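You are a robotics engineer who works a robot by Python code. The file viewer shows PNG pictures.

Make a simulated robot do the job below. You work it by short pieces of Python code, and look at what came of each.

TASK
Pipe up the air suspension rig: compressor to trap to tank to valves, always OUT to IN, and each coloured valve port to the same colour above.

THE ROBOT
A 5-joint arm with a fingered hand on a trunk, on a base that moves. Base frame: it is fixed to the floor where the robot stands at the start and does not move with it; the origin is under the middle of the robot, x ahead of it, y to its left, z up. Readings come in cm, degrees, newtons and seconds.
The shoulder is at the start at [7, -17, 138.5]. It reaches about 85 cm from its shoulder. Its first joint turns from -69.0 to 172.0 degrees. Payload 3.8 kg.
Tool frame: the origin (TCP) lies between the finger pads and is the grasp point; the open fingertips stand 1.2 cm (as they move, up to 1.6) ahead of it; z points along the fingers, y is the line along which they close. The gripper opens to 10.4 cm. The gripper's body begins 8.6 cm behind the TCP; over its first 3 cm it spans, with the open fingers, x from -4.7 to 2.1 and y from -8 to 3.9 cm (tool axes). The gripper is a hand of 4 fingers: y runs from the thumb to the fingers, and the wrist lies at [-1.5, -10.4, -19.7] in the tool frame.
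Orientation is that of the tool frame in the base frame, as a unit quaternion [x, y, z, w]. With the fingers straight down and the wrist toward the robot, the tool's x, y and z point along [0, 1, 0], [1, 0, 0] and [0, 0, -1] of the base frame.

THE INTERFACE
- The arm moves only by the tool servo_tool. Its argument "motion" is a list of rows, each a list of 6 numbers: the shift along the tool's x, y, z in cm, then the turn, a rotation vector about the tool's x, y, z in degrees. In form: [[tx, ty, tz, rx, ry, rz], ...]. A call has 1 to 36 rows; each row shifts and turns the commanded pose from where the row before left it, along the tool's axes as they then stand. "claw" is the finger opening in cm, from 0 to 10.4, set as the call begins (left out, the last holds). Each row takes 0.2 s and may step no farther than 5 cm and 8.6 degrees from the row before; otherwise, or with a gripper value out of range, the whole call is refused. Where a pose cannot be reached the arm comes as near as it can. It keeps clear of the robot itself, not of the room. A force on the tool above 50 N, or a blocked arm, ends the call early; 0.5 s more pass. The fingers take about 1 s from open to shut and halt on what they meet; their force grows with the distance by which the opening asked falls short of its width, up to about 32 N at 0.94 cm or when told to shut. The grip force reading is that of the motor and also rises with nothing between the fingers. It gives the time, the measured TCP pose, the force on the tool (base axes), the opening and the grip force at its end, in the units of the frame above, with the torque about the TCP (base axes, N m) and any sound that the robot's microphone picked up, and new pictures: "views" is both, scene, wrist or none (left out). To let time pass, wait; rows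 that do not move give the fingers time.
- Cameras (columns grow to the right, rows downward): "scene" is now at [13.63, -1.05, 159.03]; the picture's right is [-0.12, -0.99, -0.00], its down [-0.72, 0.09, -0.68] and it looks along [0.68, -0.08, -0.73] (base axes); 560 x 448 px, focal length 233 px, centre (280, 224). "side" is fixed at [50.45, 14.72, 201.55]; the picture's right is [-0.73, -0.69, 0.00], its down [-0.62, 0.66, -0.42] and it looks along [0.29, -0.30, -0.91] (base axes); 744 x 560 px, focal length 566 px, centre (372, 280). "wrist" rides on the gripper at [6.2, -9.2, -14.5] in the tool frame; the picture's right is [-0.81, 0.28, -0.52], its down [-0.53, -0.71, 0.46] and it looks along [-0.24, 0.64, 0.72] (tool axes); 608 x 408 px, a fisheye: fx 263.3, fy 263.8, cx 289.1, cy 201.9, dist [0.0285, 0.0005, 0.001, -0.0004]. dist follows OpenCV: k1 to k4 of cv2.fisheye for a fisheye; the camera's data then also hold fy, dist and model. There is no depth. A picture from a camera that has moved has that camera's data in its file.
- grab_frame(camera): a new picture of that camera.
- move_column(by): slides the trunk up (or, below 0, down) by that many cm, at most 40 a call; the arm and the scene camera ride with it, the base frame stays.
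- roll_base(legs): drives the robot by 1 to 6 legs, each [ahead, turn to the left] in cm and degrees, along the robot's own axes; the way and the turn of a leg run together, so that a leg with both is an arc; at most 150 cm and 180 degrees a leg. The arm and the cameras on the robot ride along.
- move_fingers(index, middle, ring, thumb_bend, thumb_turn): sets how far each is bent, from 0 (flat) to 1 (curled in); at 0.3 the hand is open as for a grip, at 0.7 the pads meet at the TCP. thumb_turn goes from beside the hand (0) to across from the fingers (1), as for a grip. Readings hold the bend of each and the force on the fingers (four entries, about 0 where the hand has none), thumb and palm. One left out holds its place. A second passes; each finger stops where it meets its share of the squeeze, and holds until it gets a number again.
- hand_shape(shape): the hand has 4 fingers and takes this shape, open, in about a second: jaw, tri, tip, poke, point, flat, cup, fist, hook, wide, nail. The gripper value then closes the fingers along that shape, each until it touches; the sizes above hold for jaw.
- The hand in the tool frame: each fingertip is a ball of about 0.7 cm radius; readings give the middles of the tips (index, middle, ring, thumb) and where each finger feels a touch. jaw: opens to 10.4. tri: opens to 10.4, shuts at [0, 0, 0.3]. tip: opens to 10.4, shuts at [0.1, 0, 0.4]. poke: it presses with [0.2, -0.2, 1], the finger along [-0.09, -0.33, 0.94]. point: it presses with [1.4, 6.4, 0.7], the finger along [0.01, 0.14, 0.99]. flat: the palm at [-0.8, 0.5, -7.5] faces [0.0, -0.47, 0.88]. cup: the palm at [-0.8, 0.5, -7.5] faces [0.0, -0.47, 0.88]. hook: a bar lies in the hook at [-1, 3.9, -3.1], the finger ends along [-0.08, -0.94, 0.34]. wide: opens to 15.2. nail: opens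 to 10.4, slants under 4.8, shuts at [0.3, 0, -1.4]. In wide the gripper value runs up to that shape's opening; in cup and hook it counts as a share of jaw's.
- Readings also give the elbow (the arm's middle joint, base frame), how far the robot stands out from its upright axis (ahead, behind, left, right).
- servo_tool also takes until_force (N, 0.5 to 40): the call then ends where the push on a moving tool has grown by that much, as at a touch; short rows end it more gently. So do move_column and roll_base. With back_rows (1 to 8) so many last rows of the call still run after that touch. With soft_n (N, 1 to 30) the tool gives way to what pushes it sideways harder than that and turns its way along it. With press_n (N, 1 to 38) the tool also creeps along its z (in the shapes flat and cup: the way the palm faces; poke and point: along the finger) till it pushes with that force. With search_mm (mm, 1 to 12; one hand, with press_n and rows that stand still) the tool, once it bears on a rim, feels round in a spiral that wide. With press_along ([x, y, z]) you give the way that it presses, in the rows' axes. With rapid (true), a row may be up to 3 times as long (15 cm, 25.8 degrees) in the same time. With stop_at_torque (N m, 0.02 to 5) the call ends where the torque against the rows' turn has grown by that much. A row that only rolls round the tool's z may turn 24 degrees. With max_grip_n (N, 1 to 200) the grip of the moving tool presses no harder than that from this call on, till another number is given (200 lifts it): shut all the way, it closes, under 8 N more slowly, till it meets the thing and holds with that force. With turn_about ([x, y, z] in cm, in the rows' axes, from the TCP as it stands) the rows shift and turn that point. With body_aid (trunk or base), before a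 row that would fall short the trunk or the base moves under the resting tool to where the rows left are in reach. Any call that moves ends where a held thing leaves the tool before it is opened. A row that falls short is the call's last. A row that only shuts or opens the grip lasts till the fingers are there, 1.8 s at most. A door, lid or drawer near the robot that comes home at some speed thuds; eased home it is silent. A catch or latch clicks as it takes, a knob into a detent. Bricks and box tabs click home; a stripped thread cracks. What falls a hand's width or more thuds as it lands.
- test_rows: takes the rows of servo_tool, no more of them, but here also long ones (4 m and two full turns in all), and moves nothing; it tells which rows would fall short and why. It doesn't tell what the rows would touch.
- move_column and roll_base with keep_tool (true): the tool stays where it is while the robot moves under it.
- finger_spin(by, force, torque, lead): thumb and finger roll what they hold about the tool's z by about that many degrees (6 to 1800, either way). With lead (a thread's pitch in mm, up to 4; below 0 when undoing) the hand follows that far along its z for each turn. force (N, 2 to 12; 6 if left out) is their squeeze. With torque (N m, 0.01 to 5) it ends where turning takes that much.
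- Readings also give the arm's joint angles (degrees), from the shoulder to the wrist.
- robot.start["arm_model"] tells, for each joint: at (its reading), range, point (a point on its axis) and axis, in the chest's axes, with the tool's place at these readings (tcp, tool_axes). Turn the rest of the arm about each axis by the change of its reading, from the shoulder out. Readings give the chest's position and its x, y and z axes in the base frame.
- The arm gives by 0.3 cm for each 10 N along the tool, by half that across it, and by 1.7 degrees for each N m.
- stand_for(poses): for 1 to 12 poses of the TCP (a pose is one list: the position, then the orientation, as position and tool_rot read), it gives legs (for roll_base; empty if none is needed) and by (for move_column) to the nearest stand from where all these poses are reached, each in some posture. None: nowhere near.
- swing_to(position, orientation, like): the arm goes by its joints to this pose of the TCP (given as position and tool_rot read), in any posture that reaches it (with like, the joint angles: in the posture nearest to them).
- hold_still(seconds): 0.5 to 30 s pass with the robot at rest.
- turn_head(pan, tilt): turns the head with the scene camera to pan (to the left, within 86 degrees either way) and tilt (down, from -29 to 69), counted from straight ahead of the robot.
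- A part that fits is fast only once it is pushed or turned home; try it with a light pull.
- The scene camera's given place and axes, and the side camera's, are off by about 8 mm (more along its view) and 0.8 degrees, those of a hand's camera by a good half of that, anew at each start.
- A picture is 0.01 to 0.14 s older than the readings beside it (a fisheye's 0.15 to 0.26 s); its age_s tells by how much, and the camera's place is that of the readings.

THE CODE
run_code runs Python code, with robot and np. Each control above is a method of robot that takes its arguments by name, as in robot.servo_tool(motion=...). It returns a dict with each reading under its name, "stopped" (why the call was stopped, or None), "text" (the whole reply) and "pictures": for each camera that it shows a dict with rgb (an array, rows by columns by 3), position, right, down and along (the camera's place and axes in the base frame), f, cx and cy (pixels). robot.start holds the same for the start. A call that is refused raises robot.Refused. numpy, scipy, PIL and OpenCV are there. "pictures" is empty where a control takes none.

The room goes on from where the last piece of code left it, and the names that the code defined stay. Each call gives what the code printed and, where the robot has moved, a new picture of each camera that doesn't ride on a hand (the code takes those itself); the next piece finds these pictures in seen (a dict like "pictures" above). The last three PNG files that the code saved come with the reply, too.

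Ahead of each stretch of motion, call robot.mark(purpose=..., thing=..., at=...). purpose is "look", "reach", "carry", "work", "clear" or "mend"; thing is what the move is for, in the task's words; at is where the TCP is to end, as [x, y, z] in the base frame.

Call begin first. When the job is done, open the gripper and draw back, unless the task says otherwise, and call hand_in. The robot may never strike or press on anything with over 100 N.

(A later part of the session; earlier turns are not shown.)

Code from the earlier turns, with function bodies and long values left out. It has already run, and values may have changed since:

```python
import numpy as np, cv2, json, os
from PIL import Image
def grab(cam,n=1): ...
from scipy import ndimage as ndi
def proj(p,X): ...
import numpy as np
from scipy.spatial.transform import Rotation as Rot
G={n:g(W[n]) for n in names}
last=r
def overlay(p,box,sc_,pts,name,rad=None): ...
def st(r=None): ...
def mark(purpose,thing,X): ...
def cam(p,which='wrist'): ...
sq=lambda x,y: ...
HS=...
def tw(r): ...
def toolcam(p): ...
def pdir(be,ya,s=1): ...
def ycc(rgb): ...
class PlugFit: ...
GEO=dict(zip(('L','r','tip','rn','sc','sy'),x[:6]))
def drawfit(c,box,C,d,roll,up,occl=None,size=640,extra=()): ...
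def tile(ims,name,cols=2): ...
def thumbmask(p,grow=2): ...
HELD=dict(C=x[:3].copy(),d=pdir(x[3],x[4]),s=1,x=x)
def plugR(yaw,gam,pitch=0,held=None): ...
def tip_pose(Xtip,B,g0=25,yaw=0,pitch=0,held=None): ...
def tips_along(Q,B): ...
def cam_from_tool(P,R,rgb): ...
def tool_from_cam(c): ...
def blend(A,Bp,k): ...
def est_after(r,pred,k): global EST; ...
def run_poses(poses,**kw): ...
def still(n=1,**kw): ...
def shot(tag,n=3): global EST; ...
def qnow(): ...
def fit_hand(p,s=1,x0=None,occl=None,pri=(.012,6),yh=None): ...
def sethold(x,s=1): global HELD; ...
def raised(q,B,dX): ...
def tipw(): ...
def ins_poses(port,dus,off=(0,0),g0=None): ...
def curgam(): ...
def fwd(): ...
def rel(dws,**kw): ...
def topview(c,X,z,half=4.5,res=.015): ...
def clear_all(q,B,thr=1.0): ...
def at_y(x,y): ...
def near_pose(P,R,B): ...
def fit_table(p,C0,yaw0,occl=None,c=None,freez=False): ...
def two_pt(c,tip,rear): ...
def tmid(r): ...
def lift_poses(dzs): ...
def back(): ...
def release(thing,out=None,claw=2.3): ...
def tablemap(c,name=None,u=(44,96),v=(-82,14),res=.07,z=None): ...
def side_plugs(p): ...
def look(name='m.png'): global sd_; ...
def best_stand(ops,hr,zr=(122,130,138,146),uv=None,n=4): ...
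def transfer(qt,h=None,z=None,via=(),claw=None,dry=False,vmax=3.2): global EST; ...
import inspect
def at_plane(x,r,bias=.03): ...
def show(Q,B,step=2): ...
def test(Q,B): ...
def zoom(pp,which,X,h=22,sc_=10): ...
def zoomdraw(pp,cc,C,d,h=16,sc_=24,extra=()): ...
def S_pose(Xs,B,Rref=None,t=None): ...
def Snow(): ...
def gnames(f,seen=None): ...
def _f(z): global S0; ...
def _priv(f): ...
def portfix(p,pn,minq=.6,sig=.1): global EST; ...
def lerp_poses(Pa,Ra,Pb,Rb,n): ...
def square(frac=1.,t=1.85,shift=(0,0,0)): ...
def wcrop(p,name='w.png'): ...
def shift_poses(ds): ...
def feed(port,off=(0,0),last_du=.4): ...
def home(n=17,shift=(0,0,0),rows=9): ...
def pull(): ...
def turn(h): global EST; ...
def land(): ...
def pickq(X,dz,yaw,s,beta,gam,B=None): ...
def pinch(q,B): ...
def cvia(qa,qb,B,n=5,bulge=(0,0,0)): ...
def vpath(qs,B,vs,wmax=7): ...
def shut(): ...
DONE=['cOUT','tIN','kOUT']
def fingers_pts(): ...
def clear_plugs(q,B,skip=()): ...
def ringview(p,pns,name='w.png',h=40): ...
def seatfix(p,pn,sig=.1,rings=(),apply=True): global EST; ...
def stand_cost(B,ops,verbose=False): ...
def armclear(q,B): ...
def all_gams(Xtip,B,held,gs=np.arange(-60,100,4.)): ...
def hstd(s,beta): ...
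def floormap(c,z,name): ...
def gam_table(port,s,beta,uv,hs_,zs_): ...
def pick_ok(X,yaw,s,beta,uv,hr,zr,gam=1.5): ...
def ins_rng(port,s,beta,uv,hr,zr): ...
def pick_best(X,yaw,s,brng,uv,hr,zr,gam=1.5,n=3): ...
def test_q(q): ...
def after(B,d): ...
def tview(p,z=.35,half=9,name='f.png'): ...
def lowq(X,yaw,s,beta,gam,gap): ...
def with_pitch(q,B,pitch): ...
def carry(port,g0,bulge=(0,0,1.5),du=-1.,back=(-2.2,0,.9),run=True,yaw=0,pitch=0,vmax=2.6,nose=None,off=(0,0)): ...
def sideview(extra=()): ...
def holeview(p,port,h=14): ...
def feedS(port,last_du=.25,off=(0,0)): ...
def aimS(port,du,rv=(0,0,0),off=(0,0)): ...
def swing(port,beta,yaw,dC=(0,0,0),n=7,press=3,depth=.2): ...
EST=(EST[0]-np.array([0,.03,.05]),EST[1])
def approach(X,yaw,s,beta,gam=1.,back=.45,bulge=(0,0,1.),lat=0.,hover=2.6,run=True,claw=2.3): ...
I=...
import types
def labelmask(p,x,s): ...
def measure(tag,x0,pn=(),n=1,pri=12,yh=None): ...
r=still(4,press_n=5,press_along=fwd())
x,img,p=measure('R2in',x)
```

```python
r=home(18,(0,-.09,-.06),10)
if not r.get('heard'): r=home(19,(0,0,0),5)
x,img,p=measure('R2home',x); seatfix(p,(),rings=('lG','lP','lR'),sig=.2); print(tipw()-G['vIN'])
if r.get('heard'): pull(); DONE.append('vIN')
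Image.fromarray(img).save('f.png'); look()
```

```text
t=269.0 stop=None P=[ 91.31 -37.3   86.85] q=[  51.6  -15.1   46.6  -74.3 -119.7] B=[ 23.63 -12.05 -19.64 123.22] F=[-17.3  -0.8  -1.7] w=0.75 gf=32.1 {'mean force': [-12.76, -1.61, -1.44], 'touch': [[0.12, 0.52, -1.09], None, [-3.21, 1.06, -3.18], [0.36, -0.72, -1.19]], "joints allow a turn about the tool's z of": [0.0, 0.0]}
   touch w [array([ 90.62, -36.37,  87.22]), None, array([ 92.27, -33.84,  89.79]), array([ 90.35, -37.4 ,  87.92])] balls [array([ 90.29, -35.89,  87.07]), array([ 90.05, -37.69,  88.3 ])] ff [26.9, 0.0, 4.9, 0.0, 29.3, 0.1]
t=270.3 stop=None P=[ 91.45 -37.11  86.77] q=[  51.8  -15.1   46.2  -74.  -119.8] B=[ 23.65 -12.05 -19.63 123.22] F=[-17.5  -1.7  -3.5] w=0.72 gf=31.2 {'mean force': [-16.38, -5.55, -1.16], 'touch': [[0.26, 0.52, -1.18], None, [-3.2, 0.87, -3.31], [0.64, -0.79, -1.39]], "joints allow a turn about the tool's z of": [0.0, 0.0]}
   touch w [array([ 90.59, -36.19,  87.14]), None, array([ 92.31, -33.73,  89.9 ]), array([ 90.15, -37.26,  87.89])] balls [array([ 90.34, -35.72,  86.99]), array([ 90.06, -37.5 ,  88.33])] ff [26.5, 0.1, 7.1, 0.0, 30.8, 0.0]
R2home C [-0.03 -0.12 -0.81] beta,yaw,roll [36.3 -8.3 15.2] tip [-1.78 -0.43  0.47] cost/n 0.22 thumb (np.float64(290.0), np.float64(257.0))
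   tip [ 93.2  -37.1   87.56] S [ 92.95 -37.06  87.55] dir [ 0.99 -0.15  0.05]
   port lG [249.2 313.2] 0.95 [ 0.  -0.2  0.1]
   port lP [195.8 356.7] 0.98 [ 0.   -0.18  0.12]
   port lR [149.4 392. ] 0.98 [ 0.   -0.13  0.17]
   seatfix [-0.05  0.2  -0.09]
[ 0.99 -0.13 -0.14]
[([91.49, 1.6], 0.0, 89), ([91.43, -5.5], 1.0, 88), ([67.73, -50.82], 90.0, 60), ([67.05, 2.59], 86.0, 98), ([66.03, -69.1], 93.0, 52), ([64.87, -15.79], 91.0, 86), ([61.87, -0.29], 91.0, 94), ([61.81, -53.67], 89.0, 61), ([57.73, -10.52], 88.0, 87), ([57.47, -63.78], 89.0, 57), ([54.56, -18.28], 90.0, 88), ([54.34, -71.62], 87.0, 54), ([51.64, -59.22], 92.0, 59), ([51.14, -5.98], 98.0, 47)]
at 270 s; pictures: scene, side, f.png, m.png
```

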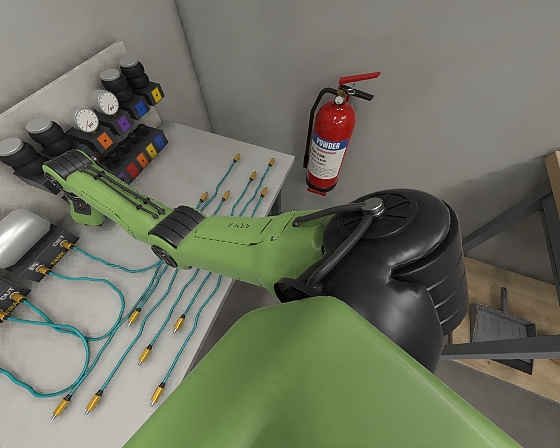

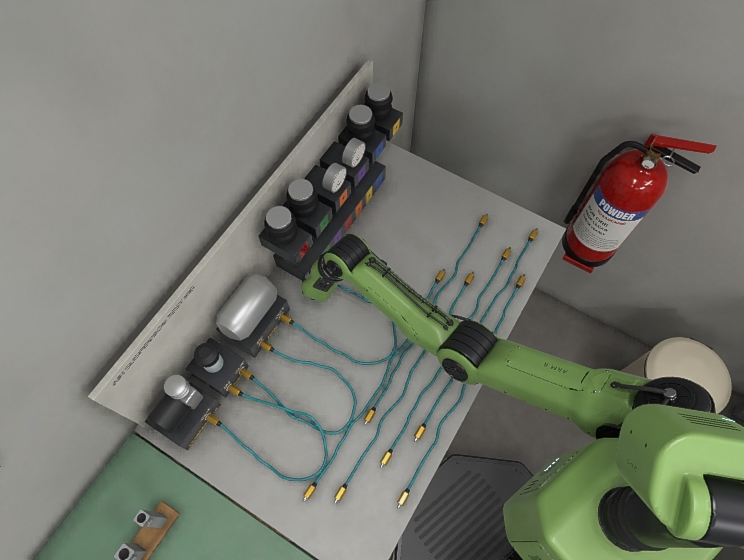

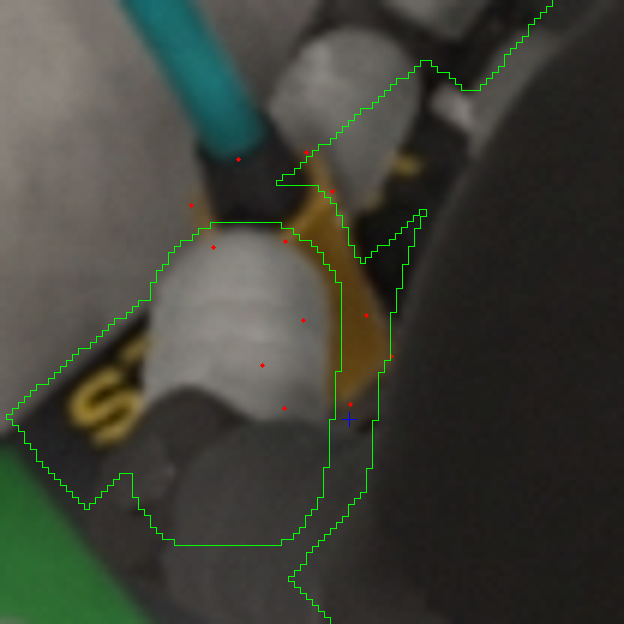

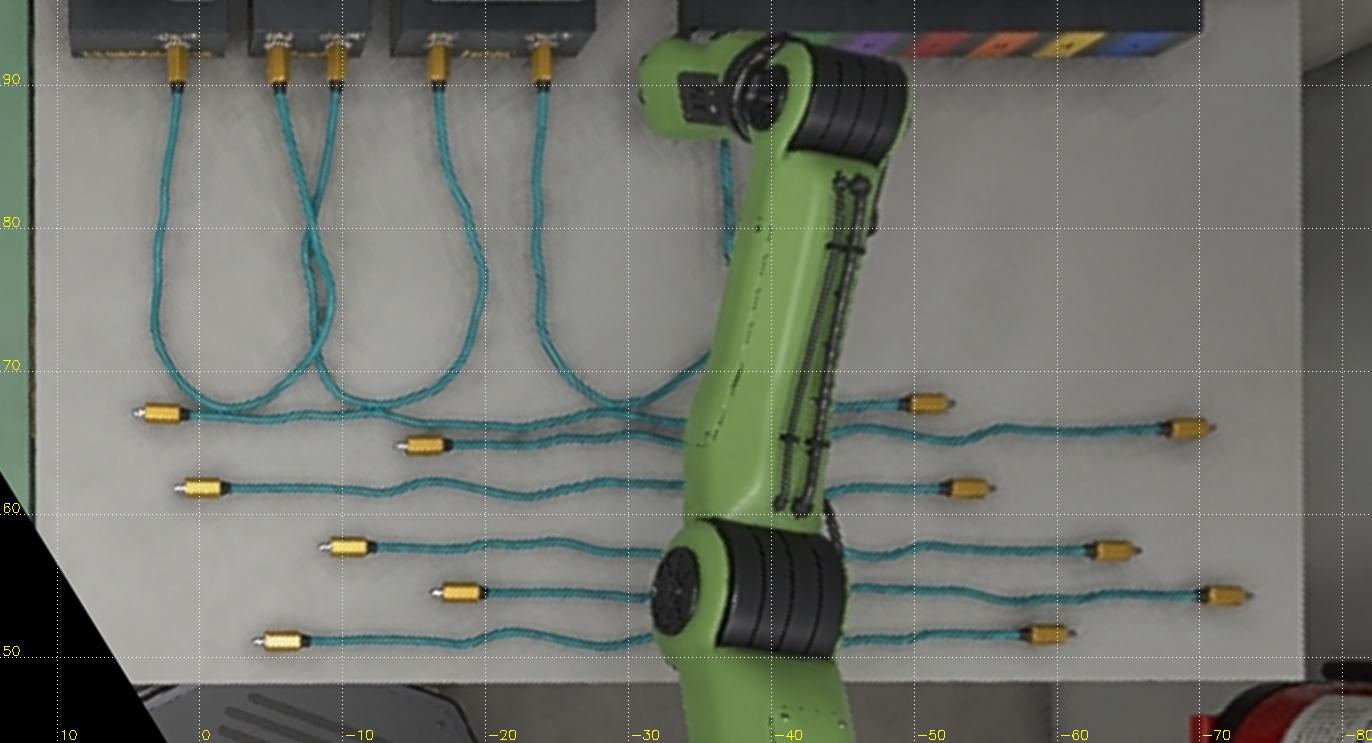

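```python
import inspect
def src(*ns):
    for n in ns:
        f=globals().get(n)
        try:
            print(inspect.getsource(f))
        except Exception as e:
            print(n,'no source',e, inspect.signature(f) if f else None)
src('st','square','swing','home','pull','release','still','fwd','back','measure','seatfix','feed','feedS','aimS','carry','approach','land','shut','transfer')
print(HELD, x)
```

```text
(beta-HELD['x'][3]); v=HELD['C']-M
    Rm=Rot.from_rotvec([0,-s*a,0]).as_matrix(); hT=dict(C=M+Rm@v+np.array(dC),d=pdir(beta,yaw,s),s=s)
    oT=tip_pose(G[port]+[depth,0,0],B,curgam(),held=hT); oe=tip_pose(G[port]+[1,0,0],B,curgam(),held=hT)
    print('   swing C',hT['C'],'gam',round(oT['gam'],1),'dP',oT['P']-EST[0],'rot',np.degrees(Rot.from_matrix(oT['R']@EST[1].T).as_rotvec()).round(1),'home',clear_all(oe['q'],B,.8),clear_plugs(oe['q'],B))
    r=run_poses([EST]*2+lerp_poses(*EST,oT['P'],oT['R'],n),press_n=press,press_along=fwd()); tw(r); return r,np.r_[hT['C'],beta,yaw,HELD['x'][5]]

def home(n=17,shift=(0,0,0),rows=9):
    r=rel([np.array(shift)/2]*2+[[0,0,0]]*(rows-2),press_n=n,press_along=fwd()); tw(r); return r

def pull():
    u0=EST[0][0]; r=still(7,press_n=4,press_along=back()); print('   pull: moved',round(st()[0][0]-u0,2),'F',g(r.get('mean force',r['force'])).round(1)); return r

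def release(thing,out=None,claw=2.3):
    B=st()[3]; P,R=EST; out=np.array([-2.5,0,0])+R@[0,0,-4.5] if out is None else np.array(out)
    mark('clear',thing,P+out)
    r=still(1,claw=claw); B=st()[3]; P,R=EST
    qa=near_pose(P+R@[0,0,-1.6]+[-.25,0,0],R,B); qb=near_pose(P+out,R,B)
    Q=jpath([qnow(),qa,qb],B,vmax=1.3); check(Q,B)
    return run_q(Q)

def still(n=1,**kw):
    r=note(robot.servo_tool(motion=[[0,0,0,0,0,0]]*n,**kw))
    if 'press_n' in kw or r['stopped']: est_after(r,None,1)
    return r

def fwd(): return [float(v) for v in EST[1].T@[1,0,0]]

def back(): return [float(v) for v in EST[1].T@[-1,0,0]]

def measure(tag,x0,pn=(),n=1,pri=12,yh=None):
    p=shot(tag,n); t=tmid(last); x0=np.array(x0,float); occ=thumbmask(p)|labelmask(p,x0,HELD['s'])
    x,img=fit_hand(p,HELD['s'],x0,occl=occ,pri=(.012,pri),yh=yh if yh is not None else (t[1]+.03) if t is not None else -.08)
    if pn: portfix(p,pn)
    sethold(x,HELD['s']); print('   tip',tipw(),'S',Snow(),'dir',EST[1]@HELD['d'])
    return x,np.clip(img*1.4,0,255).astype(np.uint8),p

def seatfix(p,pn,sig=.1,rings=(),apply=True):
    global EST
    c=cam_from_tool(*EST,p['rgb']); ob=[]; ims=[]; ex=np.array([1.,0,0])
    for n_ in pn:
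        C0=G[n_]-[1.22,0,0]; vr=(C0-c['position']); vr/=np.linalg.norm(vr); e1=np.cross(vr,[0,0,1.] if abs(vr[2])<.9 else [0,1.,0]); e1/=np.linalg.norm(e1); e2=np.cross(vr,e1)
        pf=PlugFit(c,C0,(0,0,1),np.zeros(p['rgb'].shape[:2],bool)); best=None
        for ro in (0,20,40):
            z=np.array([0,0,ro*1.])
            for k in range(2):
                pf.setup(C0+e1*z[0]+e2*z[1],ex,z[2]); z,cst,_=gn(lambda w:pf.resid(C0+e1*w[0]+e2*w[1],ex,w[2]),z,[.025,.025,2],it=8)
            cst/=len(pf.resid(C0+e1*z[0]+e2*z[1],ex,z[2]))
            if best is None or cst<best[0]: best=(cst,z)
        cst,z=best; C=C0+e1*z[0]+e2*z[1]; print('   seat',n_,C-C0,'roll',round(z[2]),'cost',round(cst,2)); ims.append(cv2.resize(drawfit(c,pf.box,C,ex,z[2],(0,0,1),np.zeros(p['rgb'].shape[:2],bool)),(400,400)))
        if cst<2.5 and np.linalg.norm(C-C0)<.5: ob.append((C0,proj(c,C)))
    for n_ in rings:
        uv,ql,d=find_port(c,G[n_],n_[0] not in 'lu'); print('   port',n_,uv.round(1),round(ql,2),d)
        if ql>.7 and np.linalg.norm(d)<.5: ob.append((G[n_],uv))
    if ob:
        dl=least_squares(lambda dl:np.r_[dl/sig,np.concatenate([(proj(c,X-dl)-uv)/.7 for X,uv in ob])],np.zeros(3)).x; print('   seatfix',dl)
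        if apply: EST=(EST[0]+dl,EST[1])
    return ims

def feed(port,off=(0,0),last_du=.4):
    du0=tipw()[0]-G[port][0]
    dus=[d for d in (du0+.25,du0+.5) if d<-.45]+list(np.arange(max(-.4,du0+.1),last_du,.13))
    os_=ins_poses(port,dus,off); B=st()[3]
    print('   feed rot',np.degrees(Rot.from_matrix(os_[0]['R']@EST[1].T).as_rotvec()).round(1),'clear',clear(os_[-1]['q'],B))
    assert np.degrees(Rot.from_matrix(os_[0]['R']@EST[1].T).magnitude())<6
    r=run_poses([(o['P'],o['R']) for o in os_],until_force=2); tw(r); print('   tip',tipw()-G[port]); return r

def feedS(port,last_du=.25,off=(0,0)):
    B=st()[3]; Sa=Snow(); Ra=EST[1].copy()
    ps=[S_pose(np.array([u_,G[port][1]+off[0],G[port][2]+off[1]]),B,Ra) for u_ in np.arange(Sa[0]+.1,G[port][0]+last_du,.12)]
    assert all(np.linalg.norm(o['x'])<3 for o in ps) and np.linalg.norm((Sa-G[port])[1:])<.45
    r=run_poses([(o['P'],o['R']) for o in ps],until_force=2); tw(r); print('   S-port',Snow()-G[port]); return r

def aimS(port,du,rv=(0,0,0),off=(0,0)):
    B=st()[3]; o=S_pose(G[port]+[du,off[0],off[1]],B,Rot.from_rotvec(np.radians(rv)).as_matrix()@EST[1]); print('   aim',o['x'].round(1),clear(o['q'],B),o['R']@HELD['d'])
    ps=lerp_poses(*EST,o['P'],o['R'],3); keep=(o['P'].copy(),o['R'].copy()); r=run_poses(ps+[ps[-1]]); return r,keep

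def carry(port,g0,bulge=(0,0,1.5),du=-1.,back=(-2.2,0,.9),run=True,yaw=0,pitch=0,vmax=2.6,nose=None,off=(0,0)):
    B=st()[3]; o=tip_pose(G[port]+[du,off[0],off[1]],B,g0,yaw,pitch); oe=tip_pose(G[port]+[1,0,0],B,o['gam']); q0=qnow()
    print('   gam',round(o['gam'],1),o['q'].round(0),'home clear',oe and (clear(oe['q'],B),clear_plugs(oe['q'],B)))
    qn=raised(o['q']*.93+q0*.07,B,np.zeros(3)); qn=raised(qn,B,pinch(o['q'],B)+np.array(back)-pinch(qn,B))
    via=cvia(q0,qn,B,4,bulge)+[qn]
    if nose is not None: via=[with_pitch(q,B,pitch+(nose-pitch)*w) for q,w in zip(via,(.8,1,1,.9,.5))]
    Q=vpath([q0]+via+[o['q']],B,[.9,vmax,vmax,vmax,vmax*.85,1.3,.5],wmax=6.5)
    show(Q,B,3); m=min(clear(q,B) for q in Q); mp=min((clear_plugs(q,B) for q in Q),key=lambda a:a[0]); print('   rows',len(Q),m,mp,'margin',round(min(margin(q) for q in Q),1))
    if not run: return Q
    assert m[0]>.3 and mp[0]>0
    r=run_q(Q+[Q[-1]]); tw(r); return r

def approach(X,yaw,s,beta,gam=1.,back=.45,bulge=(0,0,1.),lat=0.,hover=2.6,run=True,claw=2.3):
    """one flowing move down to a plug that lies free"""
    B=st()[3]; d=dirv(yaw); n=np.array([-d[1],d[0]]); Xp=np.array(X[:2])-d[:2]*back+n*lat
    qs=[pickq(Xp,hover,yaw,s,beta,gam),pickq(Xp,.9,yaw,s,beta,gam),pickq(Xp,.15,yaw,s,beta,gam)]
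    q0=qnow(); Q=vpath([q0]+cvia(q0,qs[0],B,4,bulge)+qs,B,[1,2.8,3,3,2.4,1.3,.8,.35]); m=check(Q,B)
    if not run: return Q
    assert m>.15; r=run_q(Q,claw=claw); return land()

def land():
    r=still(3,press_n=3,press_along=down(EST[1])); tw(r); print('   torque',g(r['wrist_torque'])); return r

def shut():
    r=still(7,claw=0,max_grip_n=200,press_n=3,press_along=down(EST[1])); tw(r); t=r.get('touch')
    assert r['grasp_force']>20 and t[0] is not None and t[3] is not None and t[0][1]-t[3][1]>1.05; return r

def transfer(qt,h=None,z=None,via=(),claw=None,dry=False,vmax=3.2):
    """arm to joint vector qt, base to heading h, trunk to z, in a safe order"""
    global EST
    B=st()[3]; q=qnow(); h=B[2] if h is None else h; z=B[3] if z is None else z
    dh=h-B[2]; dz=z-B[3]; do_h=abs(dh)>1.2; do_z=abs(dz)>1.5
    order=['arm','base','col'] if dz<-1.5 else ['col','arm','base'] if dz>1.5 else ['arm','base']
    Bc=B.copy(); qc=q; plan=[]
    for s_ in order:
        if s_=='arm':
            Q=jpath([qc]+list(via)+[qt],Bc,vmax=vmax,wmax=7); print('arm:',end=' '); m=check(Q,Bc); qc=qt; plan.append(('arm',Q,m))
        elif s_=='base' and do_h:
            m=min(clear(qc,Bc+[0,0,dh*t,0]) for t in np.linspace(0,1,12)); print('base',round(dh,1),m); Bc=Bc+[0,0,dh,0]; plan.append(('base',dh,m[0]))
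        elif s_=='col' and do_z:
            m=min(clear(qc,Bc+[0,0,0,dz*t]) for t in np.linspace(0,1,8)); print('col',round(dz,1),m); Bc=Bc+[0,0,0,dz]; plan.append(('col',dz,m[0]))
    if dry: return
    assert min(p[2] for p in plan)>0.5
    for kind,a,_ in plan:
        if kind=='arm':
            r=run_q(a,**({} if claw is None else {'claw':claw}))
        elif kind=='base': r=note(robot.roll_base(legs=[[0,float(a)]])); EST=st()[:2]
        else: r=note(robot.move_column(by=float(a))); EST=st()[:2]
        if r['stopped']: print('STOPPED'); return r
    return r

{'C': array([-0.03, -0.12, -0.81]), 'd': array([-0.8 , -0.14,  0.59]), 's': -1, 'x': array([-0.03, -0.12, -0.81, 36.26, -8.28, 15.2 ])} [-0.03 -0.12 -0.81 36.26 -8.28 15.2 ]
at 270 s; pictures: none, as the robot has not moved
```

```python
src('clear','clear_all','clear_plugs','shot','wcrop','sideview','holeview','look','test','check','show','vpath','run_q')
print(st(), EST)
```

```text
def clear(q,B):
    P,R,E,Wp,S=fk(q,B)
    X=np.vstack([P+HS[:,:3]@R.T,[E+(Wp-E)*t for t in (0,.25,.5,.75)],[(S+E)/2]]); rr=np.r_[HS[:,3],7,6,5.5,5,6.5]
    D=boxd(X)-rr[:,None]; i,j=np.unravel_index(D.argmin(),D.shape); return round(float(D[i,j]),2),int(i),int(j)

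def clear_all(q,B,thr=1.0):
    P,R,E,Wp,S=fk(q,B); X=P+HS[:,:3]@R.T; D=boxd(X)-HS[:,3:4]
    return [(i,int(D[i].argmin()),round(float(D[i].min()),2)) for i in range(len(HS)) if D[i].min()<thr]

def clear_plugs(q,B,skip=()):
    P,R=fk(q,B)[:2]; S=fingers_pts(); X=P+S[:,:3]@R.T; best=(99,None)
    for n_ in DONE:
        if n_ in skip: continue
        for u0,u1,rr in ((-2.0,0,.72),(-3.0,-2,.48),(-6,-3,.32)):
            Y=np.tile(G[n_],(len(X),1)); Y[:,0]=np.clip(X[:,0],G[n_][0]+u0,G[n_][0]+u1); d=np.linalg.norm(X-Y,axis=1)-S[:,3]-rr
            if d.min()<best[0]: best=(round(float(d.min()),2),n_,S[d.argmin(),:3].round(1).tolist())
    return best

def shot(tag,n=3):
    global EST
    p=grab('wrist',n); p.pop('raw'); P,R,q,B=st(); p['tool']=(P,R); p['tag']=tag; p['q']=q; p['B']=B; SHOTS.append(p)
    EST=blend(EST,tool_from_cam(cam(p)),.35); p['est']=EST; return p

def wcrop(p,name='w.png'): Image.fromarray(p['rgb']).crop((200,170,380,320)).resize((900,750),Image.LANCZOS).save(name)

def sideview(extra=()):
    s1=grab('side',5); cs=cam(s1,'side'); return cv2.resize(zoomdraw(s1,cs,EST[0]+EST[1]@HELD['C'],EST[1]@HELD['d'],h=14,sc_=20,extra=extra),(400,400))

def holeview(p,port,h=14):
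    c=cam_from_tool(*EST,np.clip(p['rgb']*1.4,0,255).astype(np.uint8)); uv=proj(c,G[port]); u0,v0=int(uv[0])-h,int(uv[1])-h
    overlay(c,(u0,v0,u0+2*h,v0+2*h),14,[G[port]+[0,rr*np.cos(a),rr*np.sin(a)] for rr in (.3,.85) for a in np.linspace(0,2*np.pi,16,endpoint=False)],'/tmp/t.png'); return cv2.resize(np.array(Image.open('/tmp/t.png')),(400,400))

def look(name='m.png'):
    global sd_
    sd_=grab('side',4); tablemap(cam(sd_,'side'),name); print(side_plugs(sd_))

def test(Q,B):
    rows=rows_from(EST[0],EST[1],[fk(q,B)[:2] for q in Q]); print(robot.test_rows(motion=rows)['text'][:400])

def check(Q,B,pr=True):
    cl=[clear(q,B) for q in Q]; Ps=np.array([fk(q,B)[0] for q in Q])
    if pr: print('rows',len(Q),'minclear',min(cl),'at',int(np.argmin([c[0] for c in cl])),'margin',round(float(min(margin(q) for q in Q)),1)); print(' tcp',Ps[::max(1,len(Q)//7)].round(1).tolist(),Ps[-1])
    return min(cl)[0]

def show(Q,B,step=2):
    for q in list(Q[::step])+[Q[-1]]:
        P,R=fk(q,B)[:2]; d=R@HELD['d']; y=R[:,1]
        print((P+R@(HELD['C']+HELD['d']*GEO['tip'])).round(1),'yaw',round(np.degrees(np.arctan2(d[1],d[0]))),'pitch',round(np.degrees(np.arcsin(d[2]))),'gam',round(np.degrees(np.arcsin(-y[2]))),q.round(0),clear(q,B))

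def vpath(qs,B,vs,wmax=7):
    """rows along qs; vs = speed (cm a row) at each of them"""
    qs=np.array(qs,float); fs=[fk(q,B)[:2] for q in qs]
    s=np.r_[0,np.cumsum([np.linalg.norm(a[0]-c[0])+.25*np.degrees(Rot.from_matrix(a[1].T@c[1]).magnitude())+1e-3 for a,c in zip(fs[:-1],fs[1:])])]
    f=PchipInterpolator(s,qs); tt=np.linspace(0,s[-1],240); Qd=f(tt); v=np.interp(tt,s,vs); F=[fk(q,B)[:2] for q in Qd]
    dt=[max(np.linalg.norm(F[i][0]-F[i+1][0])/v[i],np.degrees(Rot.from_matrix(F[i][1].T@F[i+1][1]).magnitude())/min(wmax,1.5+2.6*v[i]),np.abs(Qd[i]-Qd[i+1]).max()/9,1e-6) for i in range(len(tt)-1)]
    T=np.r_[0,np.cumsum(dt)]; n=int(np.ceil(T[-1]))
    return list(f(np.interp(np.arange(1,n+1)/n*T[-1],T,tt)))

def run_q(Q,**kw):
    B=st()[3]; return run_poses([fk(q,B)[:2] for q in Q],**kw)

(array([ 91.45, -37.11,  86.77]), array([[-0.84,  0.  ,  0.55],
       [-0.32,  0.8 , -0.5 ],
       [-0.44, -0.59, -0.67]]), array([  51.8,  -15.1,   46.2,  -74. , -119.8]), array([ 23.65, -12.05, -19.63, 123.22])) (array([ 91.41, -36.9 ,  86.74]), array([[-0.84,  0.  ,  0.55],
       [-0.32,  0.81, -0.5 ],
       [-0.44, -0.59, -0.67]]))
at 270 s; pictures: none, as the robot has not moved
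```

```python
print({k:v for k,v in last.items() if k in('force','mean force','wrist_torque','touch','fingertips','finger forces','grip_width','grasp_force','bend')})
p=grab('wrist',2); im=np.clip(p['rgb']*1.3,0,255).astype(np.uint8)
Image.fromarray(im).crop((160,130,440,360)).resize((1120,920),Image.LANCZOS).save('w.png')
s1=grab('side',3); cs=cam(s1,'side'); uv=proj(cs,G['vIN']); print(uv)
u0,v0=int(uv[0]),int(uv[1]); Image.fromarray(s1['rgb'].astype(np.uint8)).crop((u0-60,v0-60,u0+60,v0+60)).resize((840,840),Image.LANCZOS).save('s.png')
print(HS)
print(tipw()-G['vIN'], Snow()-G['vIN'])
```

```text
{'force': [-16.8, -5.2, -3.5], 'mean force': [-16.38, -5.55, -1.16], 'wrist_torque': [0.01, -0.25, 0.41], 'grip_width': 0.72, 'grasp_force': 31.2, 'bend': [0.75, 1.0, 1.0, 0.5, 1.0], 'finger forces': [26.5, 0.1, 7.1, 0.0, 30.8, 0.0], 'fingertips': [[0.38, 0.99, -1.45], [-0.9, -0.2, -5.94], [-2.51, -0.37, -6.55], [0.6, -1.24, -1.62]], 'touch': [[0.26, 0.52, -1.18], None, [-3.2, 0.87, -3.31], [0.64, -0.79, -1.39]]}
[315.51 268.57]
[[  1.2    2.6   -6.8    1.05]
 [  0.5    4.6   -3.6    0.95]
 [  0.25   3.    -1.8    0.8 ]
 [ -0.9    2.7   -6.8    1.05]
 [ -0.95   2.7   -3.3    0.95]
 [ -0.7    0.2   -3.3    0.85]
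 [ -2.9    2.3   -7.2    1.05]
 [ -2.9    2.45  -3.7    0.93]
 [ -2.5    0.    -3.9    0.85]
 [  0.15  -3.8   -2.2    0.95]
 [  0.3   -3.6   -5.3    1.3 ]
 [  0.3   -2.6   -9.     2.3 ]
 [ -2.5   -0.5   -9.5    2.3 ]
 [  0.     0.    -9.5    2.3 ]
 [ -1.5   -3.5  -12.     3.3 ]
 [ -1.5   -6.5  -15.     3.8 ]
 [ -1.5  -10.45 -19.73   5.6 ]
 [  6.3   -9.8  -15.3    2.2 ]
 [  3.5   -8.7  -15.6    1.3 ]]
[ 0.99 -0.13 -0.14] [ 0.75 -0.09 -0.15]
at 270 s; pictures: w.png, s.png
```

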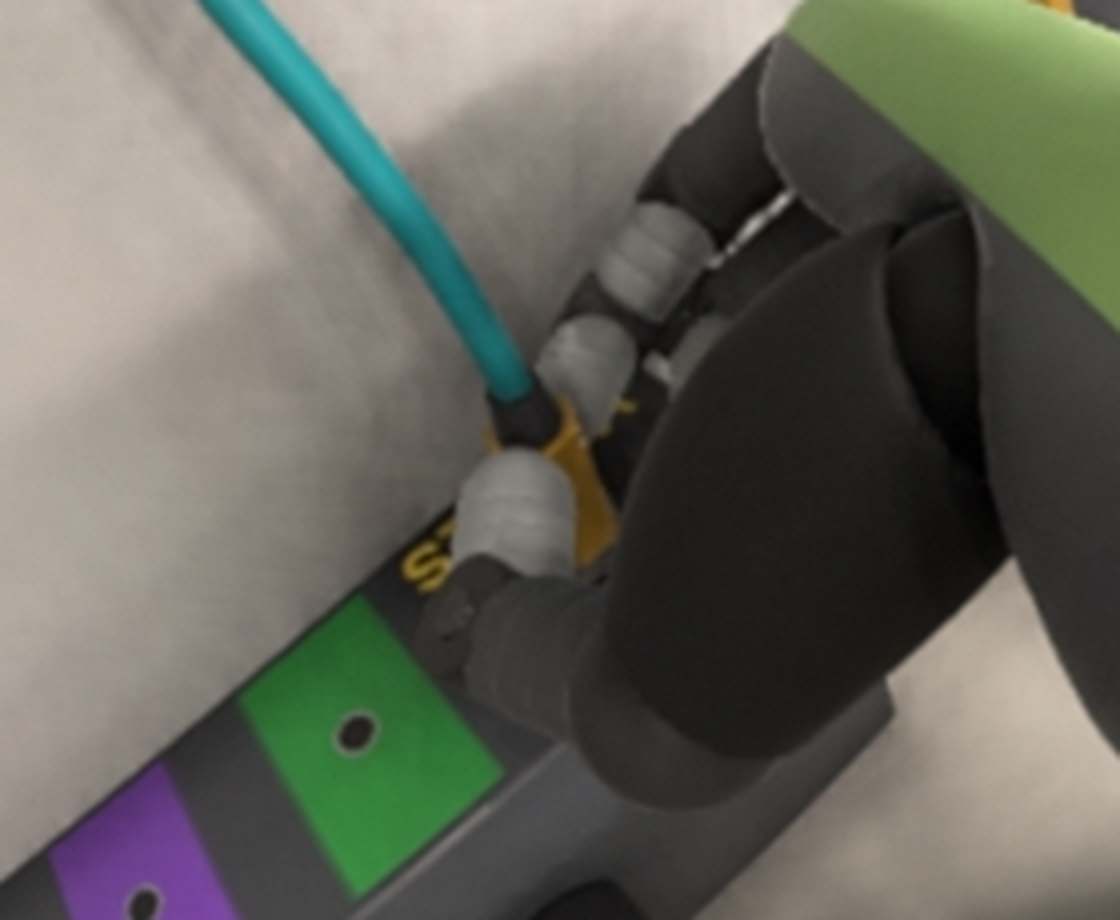

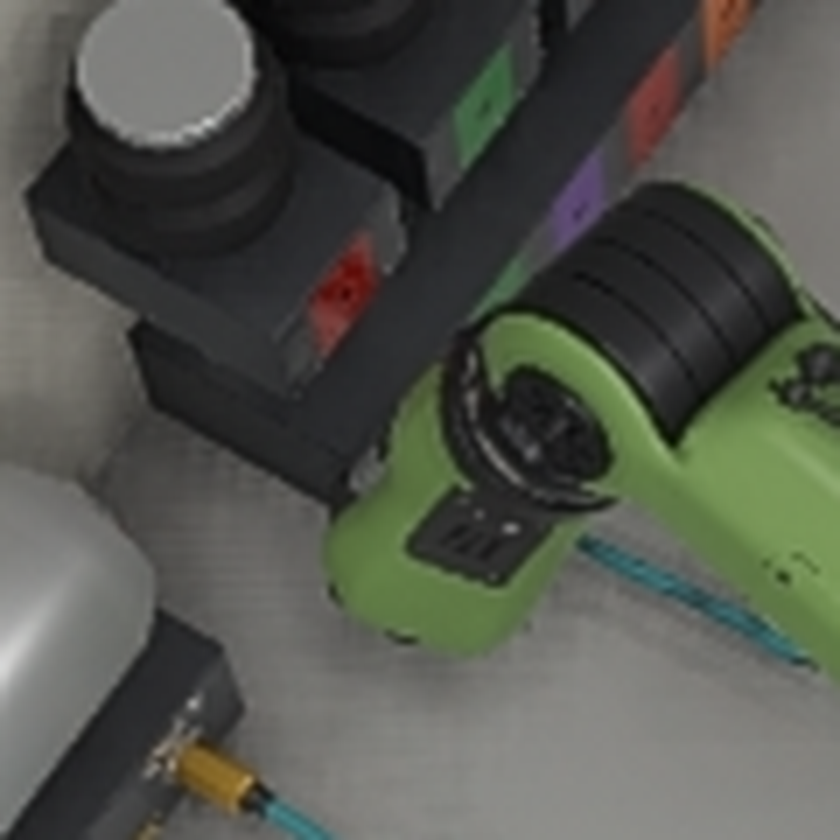

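```python
B=st()[3]; s=-1; M=tmid(last); print('M',M, 'Mw',EST[0]+EST[1]@M-G['vIN'])
Tr=np.array([-3.2,.87,-3.31])
for beta,yaw in ((36.3,-8.3),(36.3,0),(42,-8),(42,-4),(42,0),(45,-4),(45,0)):
    a=np.radians(beta-HELD['x'][3]); v=HELD['C']-M
    Rm=Rot.from_rotvec([0,-s*a,0]).as_matrix(); hT=dict(C=M+Rm@v,d=pdir(beta,yaw,s),s=s)
    o=tip_pose(G['vIN']+[.95,0,0],B,curgam(),held=hT)
    print(beta,yaw,'gam',round(o['gam'],1),o['q'].round(1),'dP',o['P']-EST[0],'rot',np.degrees(Rot.from_matrix(o['R']@EST[1].T).as_rotvec()).round(1),'ring',o['P']+o['R']@Tr,clear_all(o['q'],B,.8))
print('now',EST[0]+EST[1]@Tr,clear_all(st()[2],B,.8))
```

```text
M [ 0.45 -0.14 -1.28] Mw [-1.83  0.26 -0.13]
36.3 -8.3 gam 40.1 [  54.5  -15.1   42.4  -76.3 -128.2] dP [-0.06 -0.17  0.24] rot [-3.5  2.9  8.5] ring [ 91.84 -33.41  89.86] [(1, 0, 0.28), (2, 0, 0.33), (7, 9, 0.78), (8, 9, 0.18), (9, 9, 0.65)]
36.3 0 gam 37.3 [  49.5  -15.3   50.4  -73.9 -122.6] dP [-0.03 -0.19  0.27] rot [-1.  -2.3  2. ] ring [ 91.99 -33.64  90.11] [(1, 0, 0.29), (2, 0, 0.37), (7, 9, 0.49), (8, 9, 0.16)]
42 -8 gam 42.5 [  49.6  -15.3   50.5  -75.7 -133.4] dP [ 0.01 -0.12  0.33] rot [-5.5 -1.5 11.8] ring [ 91.46 -33.26  89.87] [(1, 0, -0.02), (2, 0, 0.21), (8, 9, 0.56), (9, 9, 0.77)]
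42 -4 gam 41.1 [  47.4  -15.4   53.9  -74.  -130.9] dP [ 0.03 -0.13  0.35] rot [-4.5 -4.2  8.7] ring [ 91.54 -33.34  89.98] [(1, 0, -0.04), (2, 0, 0.22), (8, 9, 0.55)]
42 0 gam 39.6 [  45.3  -15.6   56.7  -72.1 -128.2] dP [ 0.04 -0.14  0.37] rot [-3.3 -6.7  5.5] ring [ 91.61 -33.44  90.09] [(1, 0, -0.03), (2, 0, 0.24), (7, 9, 0.8), (8, 9, 0.54)]
45 -4 gam 42.7 [  45.3  -15.5   56.8  -73.  -134. ] dP [ 0.06 -0.1   0.4 ] rot [-6.  -6.4 10.7] ring [ 91.33 -33.24  89.94] [(1, 0, -0.22), (2, 0, 0.14), (8, 9, 0.76)]
45 0 gam 41.2 [  43.4  -15.7   59.4  -70.8 -131.4] dP [ 0.07 -0.12  0.42] rot [-4.9 -9.   7.5] ring [ 91.4  -33.33  90.05] [(1, 0, -0.22), (2, 0, 0.16), (8, 9, 0.75)]
now [ 92.27 -33.52  89.87] [(1, 0, 0.09), (2, 0, 0.08), (7, 9, 0.29), (8, 9, 0.04)]
at 270 s; pictures: none, as the robot has not moved
```

```python
mark('work','plug into valves IN',EST[0]+[.2,-.1,.2])
r=still(4,press_n=4,press_along=fwd()); tw(r)
x,img,p=measure('vIN ease',HELD['x'])
ims=seatfix(p,[],rings=['lG','lP','lR'],apply=False)
Image.fromarray(img).save('h.png')
print(tipw()-G['vIN'])
```

```text
t=271.2 stop=None P=[ 91.42 -37.13  86.8 ] q=[  51.   -15.2   48.1  -74.9 -119.8] B=[ 24.   -12.2  -19.6  123.21] F=[-5.4 -1.5 -4.1] w=0.71 gf=31.9 {'mean force': [-9.17, -3.77, -3.27], 'touch': [[0.18, 0.54, -1.2], None, [-3.17, 0.83, -3.25], [0.51, -0.67, -1.4]], "joints allow a turn about the tool's z of": [0.0, 0.0]}
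   touch w [array([ 90.61, -36.15,  87.21]), None, array([ 92.28, -33.83,  89.91]), array([ 90.22, -37.14,  87.91])] balls [array([ 90.31, -35.73,  87.02]), array([ 90.07, -37.4 ,  88.23])] ff [26.8, 0.0, 2.6, 0.0, 30.1, 0.0]
vIN ease C [-0.07 -0.06 -0.74] beta,yaw,roll [36.2 -8.6 14.7] tip [-1.82 -0.38  0.53] cost/n 0.21 thumb (np.float64(291.0), np.float64(257.0))
   tip [ 93.21 -37.03  87.48] S [ 92.96 -36.99  87.46] dir [ 0.99 -0.15  0.05]
   port lG [249.4 313. ] 0.95 [ 0.   -0.14  0.01]
   port lP [196.1 356.7] 0.98 [ 0.   -0.14  0.03]
   port lR [149.9 392.1] 0.98 [ 0.   -0.09  0.07]
   seatfix [-0.01  0.12 -0.03]
[ 1.05 -0.25 -0.13]
at 271 s; pictures: scene, side, h.png
```

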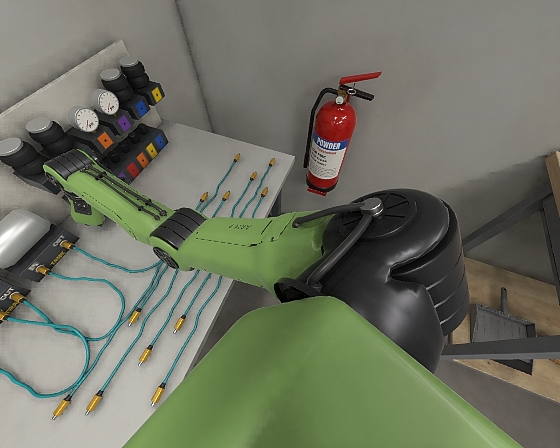

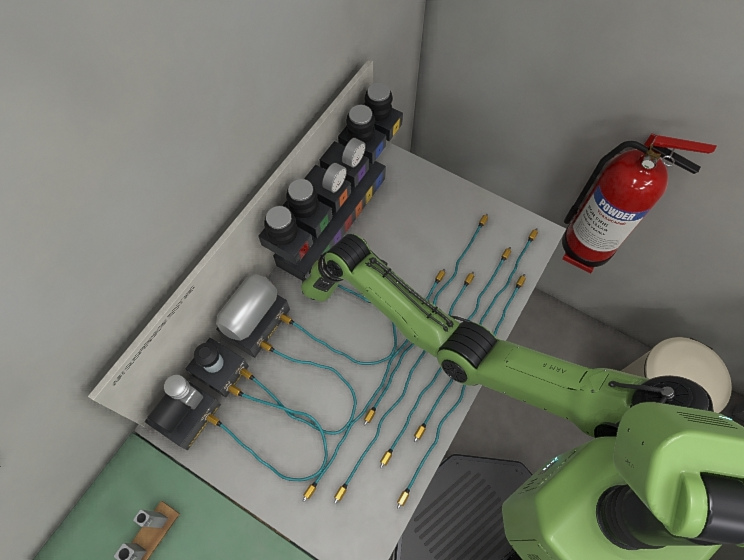

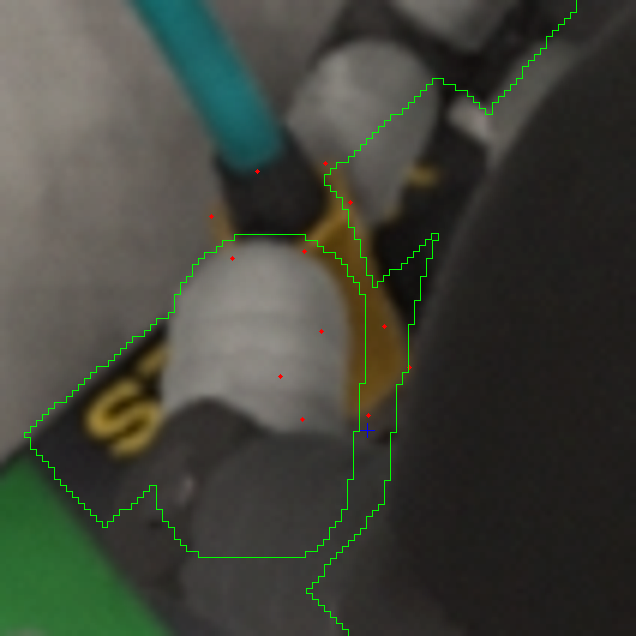

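```python
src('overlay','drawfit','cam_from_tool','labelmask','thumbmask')
print(GEO)
c=cam_from_tool(EST[0]+[0,.12,-.03],EST[1],np.clip(p['rgb']*1.6,0,255).astype(np.uint8))
pts=[]
for du,rr in ((0,.3),(0,.72),(-2.4,.72),(-3,.45)):
    pts+=[G['vIN']+[du,rr*np.cos(a),rr*np.sin(a)] for a in np.linspace(0,2*np.pi,12,endpoint=False)]
overlay(c,(265,222,325,292),14,pts,'h.png')
```

```text
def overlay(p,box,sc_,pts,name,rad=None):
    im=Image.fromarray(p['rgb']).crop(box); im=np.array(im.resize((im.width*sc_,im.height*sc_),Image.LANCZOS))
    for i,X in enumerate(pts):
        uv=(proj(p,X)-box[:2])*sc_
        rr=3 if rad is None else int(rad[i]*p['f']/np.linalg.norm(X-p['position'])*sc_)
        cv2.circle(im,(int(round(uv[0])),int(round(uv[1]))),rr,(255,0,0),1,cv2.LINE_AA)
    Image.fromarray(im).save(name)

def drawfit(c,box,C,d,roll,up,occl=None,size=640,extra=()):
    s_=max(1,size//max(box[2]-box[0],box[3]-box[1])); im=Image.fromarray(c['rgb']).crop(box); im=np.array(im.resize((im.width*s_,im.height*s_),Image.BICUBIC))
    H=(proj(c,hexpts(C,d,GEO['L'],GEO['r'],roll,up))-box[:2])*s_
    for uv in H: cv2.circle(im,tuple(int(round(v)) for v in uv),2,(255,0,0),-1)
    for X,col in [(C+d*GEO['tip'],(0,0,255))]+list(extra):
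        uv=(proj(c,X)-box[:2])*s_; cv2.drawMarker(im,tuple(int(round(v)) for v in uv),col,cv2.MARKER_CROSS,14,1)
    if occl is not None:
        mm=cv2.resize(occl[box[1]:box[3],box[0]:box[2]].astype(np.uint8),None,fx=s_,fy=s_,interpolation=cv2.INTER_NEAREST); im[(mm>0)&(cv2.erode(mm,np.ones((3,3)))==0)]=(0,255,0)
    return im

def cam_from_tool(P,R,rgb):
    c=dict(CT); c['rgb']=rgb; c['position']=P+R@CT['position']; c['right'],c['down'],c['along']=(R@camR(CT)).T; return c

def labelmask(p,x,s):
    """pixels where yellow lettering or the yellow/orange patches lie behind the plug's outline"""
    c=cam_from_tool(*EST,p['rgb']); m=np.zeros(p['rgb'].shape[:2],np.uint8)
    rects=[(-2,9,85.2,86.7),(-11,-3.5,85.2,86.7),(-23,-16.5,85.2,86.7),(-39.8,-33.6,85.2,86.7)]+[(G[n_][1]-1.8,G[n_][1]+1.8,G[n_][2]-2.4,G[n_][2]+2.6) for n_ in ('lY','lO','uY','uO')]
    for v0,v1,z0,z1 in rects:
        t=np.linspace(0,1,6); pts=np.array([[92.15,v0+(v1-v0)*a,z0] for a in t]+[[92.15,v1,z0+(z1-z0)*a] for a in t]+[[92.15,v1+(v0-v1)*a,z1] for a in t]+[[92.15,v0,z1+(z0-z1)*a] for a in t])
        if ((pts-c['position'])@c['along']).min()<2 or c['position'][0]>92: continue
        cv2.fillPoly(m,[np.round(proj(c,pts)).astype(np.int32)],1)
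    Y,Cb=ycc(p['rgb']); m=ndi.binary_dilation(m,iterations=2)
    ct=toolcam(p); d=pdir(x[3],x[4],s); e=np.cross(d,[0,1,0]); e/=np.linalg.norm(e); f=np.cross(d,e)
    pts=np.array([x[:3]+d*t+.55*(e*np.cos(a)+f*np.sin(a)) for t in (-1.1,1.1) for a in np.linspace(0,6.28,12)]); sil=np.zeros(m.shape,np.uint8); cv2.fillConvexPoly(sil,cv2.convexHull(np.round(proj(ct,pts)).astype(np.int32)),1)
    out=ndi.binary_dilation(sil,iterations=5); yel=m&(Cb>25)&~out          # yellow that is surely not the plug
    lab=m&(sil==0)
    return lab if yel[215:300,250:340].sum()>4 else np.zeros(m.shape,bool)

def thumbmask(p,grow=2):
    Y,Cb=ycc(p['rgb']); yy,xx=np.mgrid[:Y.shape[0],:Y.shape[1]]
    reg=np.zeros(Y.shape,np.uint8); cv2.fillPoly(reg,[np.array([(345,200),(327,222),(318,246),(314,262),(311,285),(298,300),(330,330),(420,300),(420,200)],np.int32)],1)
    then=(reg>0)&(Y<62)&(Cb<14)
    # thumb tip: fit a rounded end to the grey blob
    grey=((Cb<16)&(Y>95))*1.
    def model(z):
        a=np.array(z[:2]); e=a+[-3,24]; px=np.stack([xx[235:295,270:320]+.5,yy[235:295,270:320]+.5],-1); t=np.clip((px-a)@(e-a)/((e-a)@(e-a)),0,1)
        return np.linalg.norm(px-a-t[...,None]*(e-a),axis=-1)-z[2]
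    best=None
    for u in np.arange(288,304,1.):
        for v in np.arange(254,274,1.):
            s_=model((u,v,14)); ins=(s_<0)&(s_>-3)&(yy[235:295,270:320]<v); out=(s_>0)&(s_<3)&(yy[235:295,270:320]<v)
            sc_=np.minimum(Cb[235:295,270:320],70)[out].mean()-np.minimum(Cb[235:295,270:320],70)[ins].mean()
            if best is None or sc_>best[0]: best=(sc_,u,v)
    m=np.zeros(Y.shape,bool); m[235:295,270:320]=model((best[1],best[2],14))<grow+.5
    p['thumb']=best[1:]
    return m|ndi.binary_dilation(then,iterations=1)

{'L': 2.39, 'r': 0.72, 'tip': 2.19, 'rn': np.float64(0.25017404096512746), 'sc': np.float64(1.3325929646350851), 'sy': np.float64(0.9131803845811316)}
at 271 s; pictures: h.png
```

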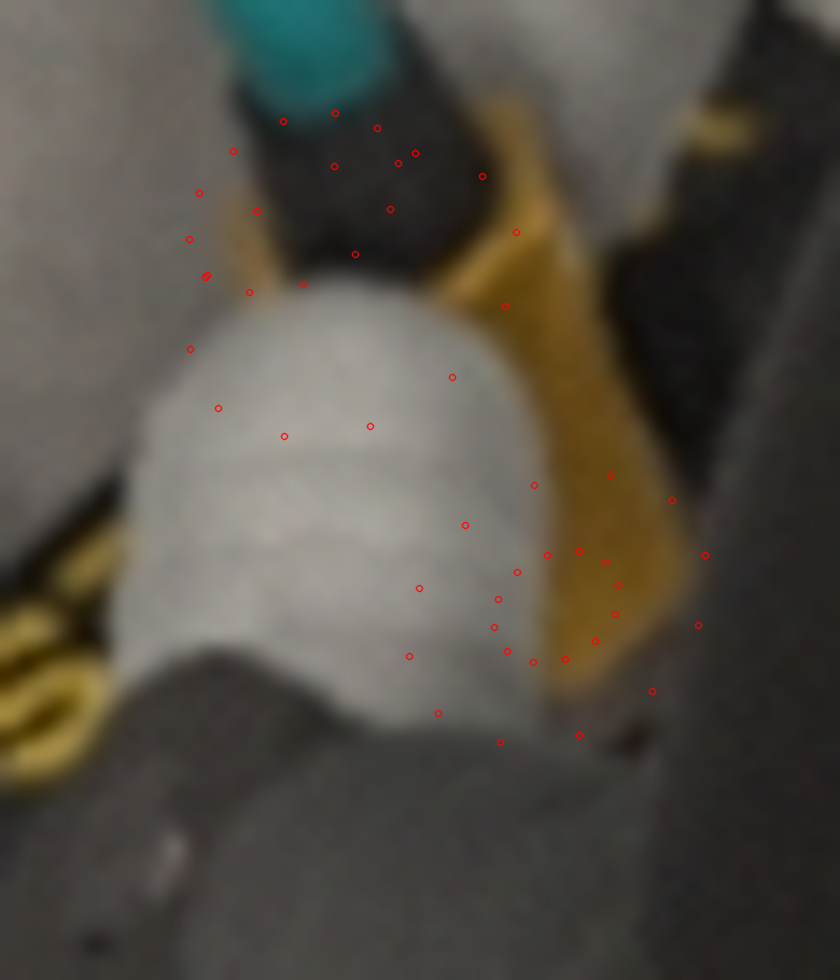

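```python
EST=(EST[0]+[0,.12,-.03],EST[1])
r,x=swing('vIN',38.,-7.5,n=6,press=3,depth=.9)
print(r['text'][:300])
```

```text
swing C [-0.05 -0.06 -0.73] gam 40.2 dP [-0.14 -0.17  0.31] rot [-3.8  1.2  9. ] home [(1, 0, 0.28), (2, 0, 0.38), (8, 9, 0.3), (9, 9, 0.75)] (6.59, 'kOUT', [-2.9, 2.3, -7.2])
t=273.3 stop=None P=[ 91.46 -37.23  86.98] q=[  51.4  -15.    47.9  -77.1 -128.9] B=[ 23.99 -12.09 -19.63 123.23] F=[-2.5  0.2 -7.5] w=0.65 gf=32.3 {'touch': [[0.19, 0.57, -1.16], None, None, [0.53, -0.62, -1.33]], "joints allow a turn about the tool's z of": [0.0, 0.0]}
   err [ 0.19 -0.14 -0.1 ] [-0.03  0.04 -0.5 ]
   touch w [array([ 90.54, -36.36,  87.3 ]), None, None, array([ 90.31, -37.34,  88.03])] balls [array([ 90.22, -36.02,  87.11]), array([ 90.18, -37.6 ,  88.46])] ff [29.2, 0.0, 0.1, 0.0, 30.2, 0.0]
time_s: 273.3
position: [97.14, -17.73, 86.98]
tool_rot: [-0.257, 0.872, -0.275, 0.312]
force: [-2.5, -0.3, -7.5]
wrist_torque: [-0.03, 0.01, 0.04]
grip_width: 0.65
grasp_force: 32.3
shape: nail
bend: [0.75, 1.0, 1.0, 1.0, 1.0]
finger forces: [29.2, 0.0, 0.1, 0.0, 30.2, 0.0]
fingertips: [[0.35, 0.99
at 273 s; pictures: scene, side
```

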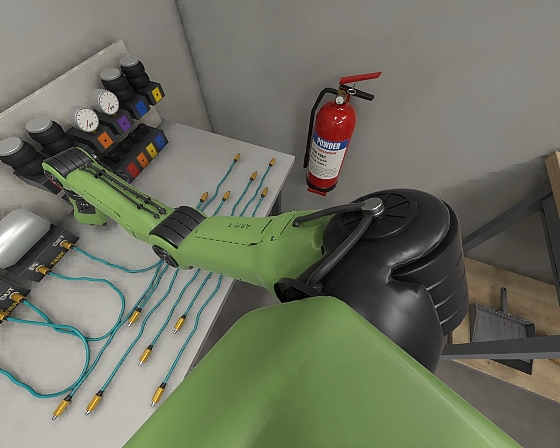

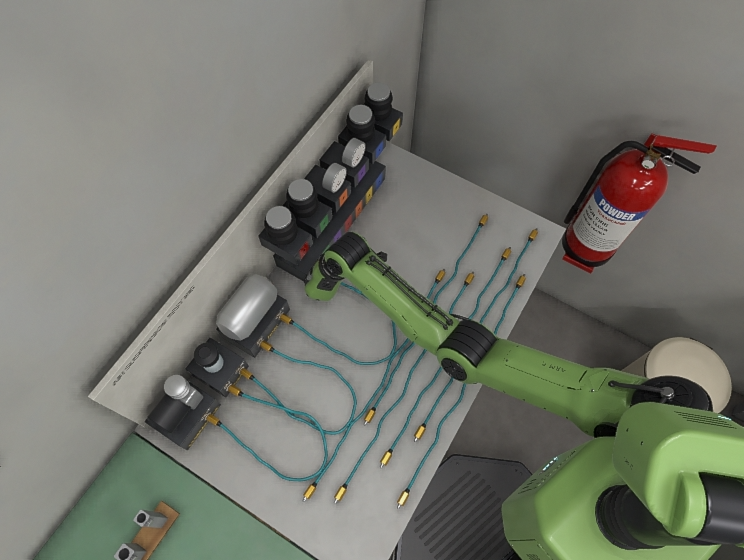

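```python
sethold(x,-1)
r=home(18,(0,-.03,-.12),10); print(r.get('heard'))
```

```text
t=274.1 stop=None P=[ 91.57 -37.21  86.95] q=[  52.7  -15.    45.1  -75.7 -128.6] B=[ 23.79 -11.98 -19.65 123.36] F=[-10.4  -0.6  -6. ] w=0.69 gf=32.3 {'touch': [[0.3, 0.6, -1.17], None, None, [0.52, -0.64, -1.36]], 'out of reach, approached as far as the arm can': "row 3 (row 3: the arm can't take that pose from this posture; short by 0.0 cm and 0.0 degrees)", "joints allow a turn about the tool's z of": [0.0, 0.0], 'heard': 'snap'}
   touch w [array([ 90.56, -36.36,  87.21]), None, None, array([ 90.42, -37.32,  88.04])] balls [array([ 90.34, -35.99,  87.08]), array([ 90.15, -37.63,  88.41])] ff [29.7, 0.1, 0.0, 0.0, 29.9, 0.0]
snap
at 274 s; pictures: scene, side
```

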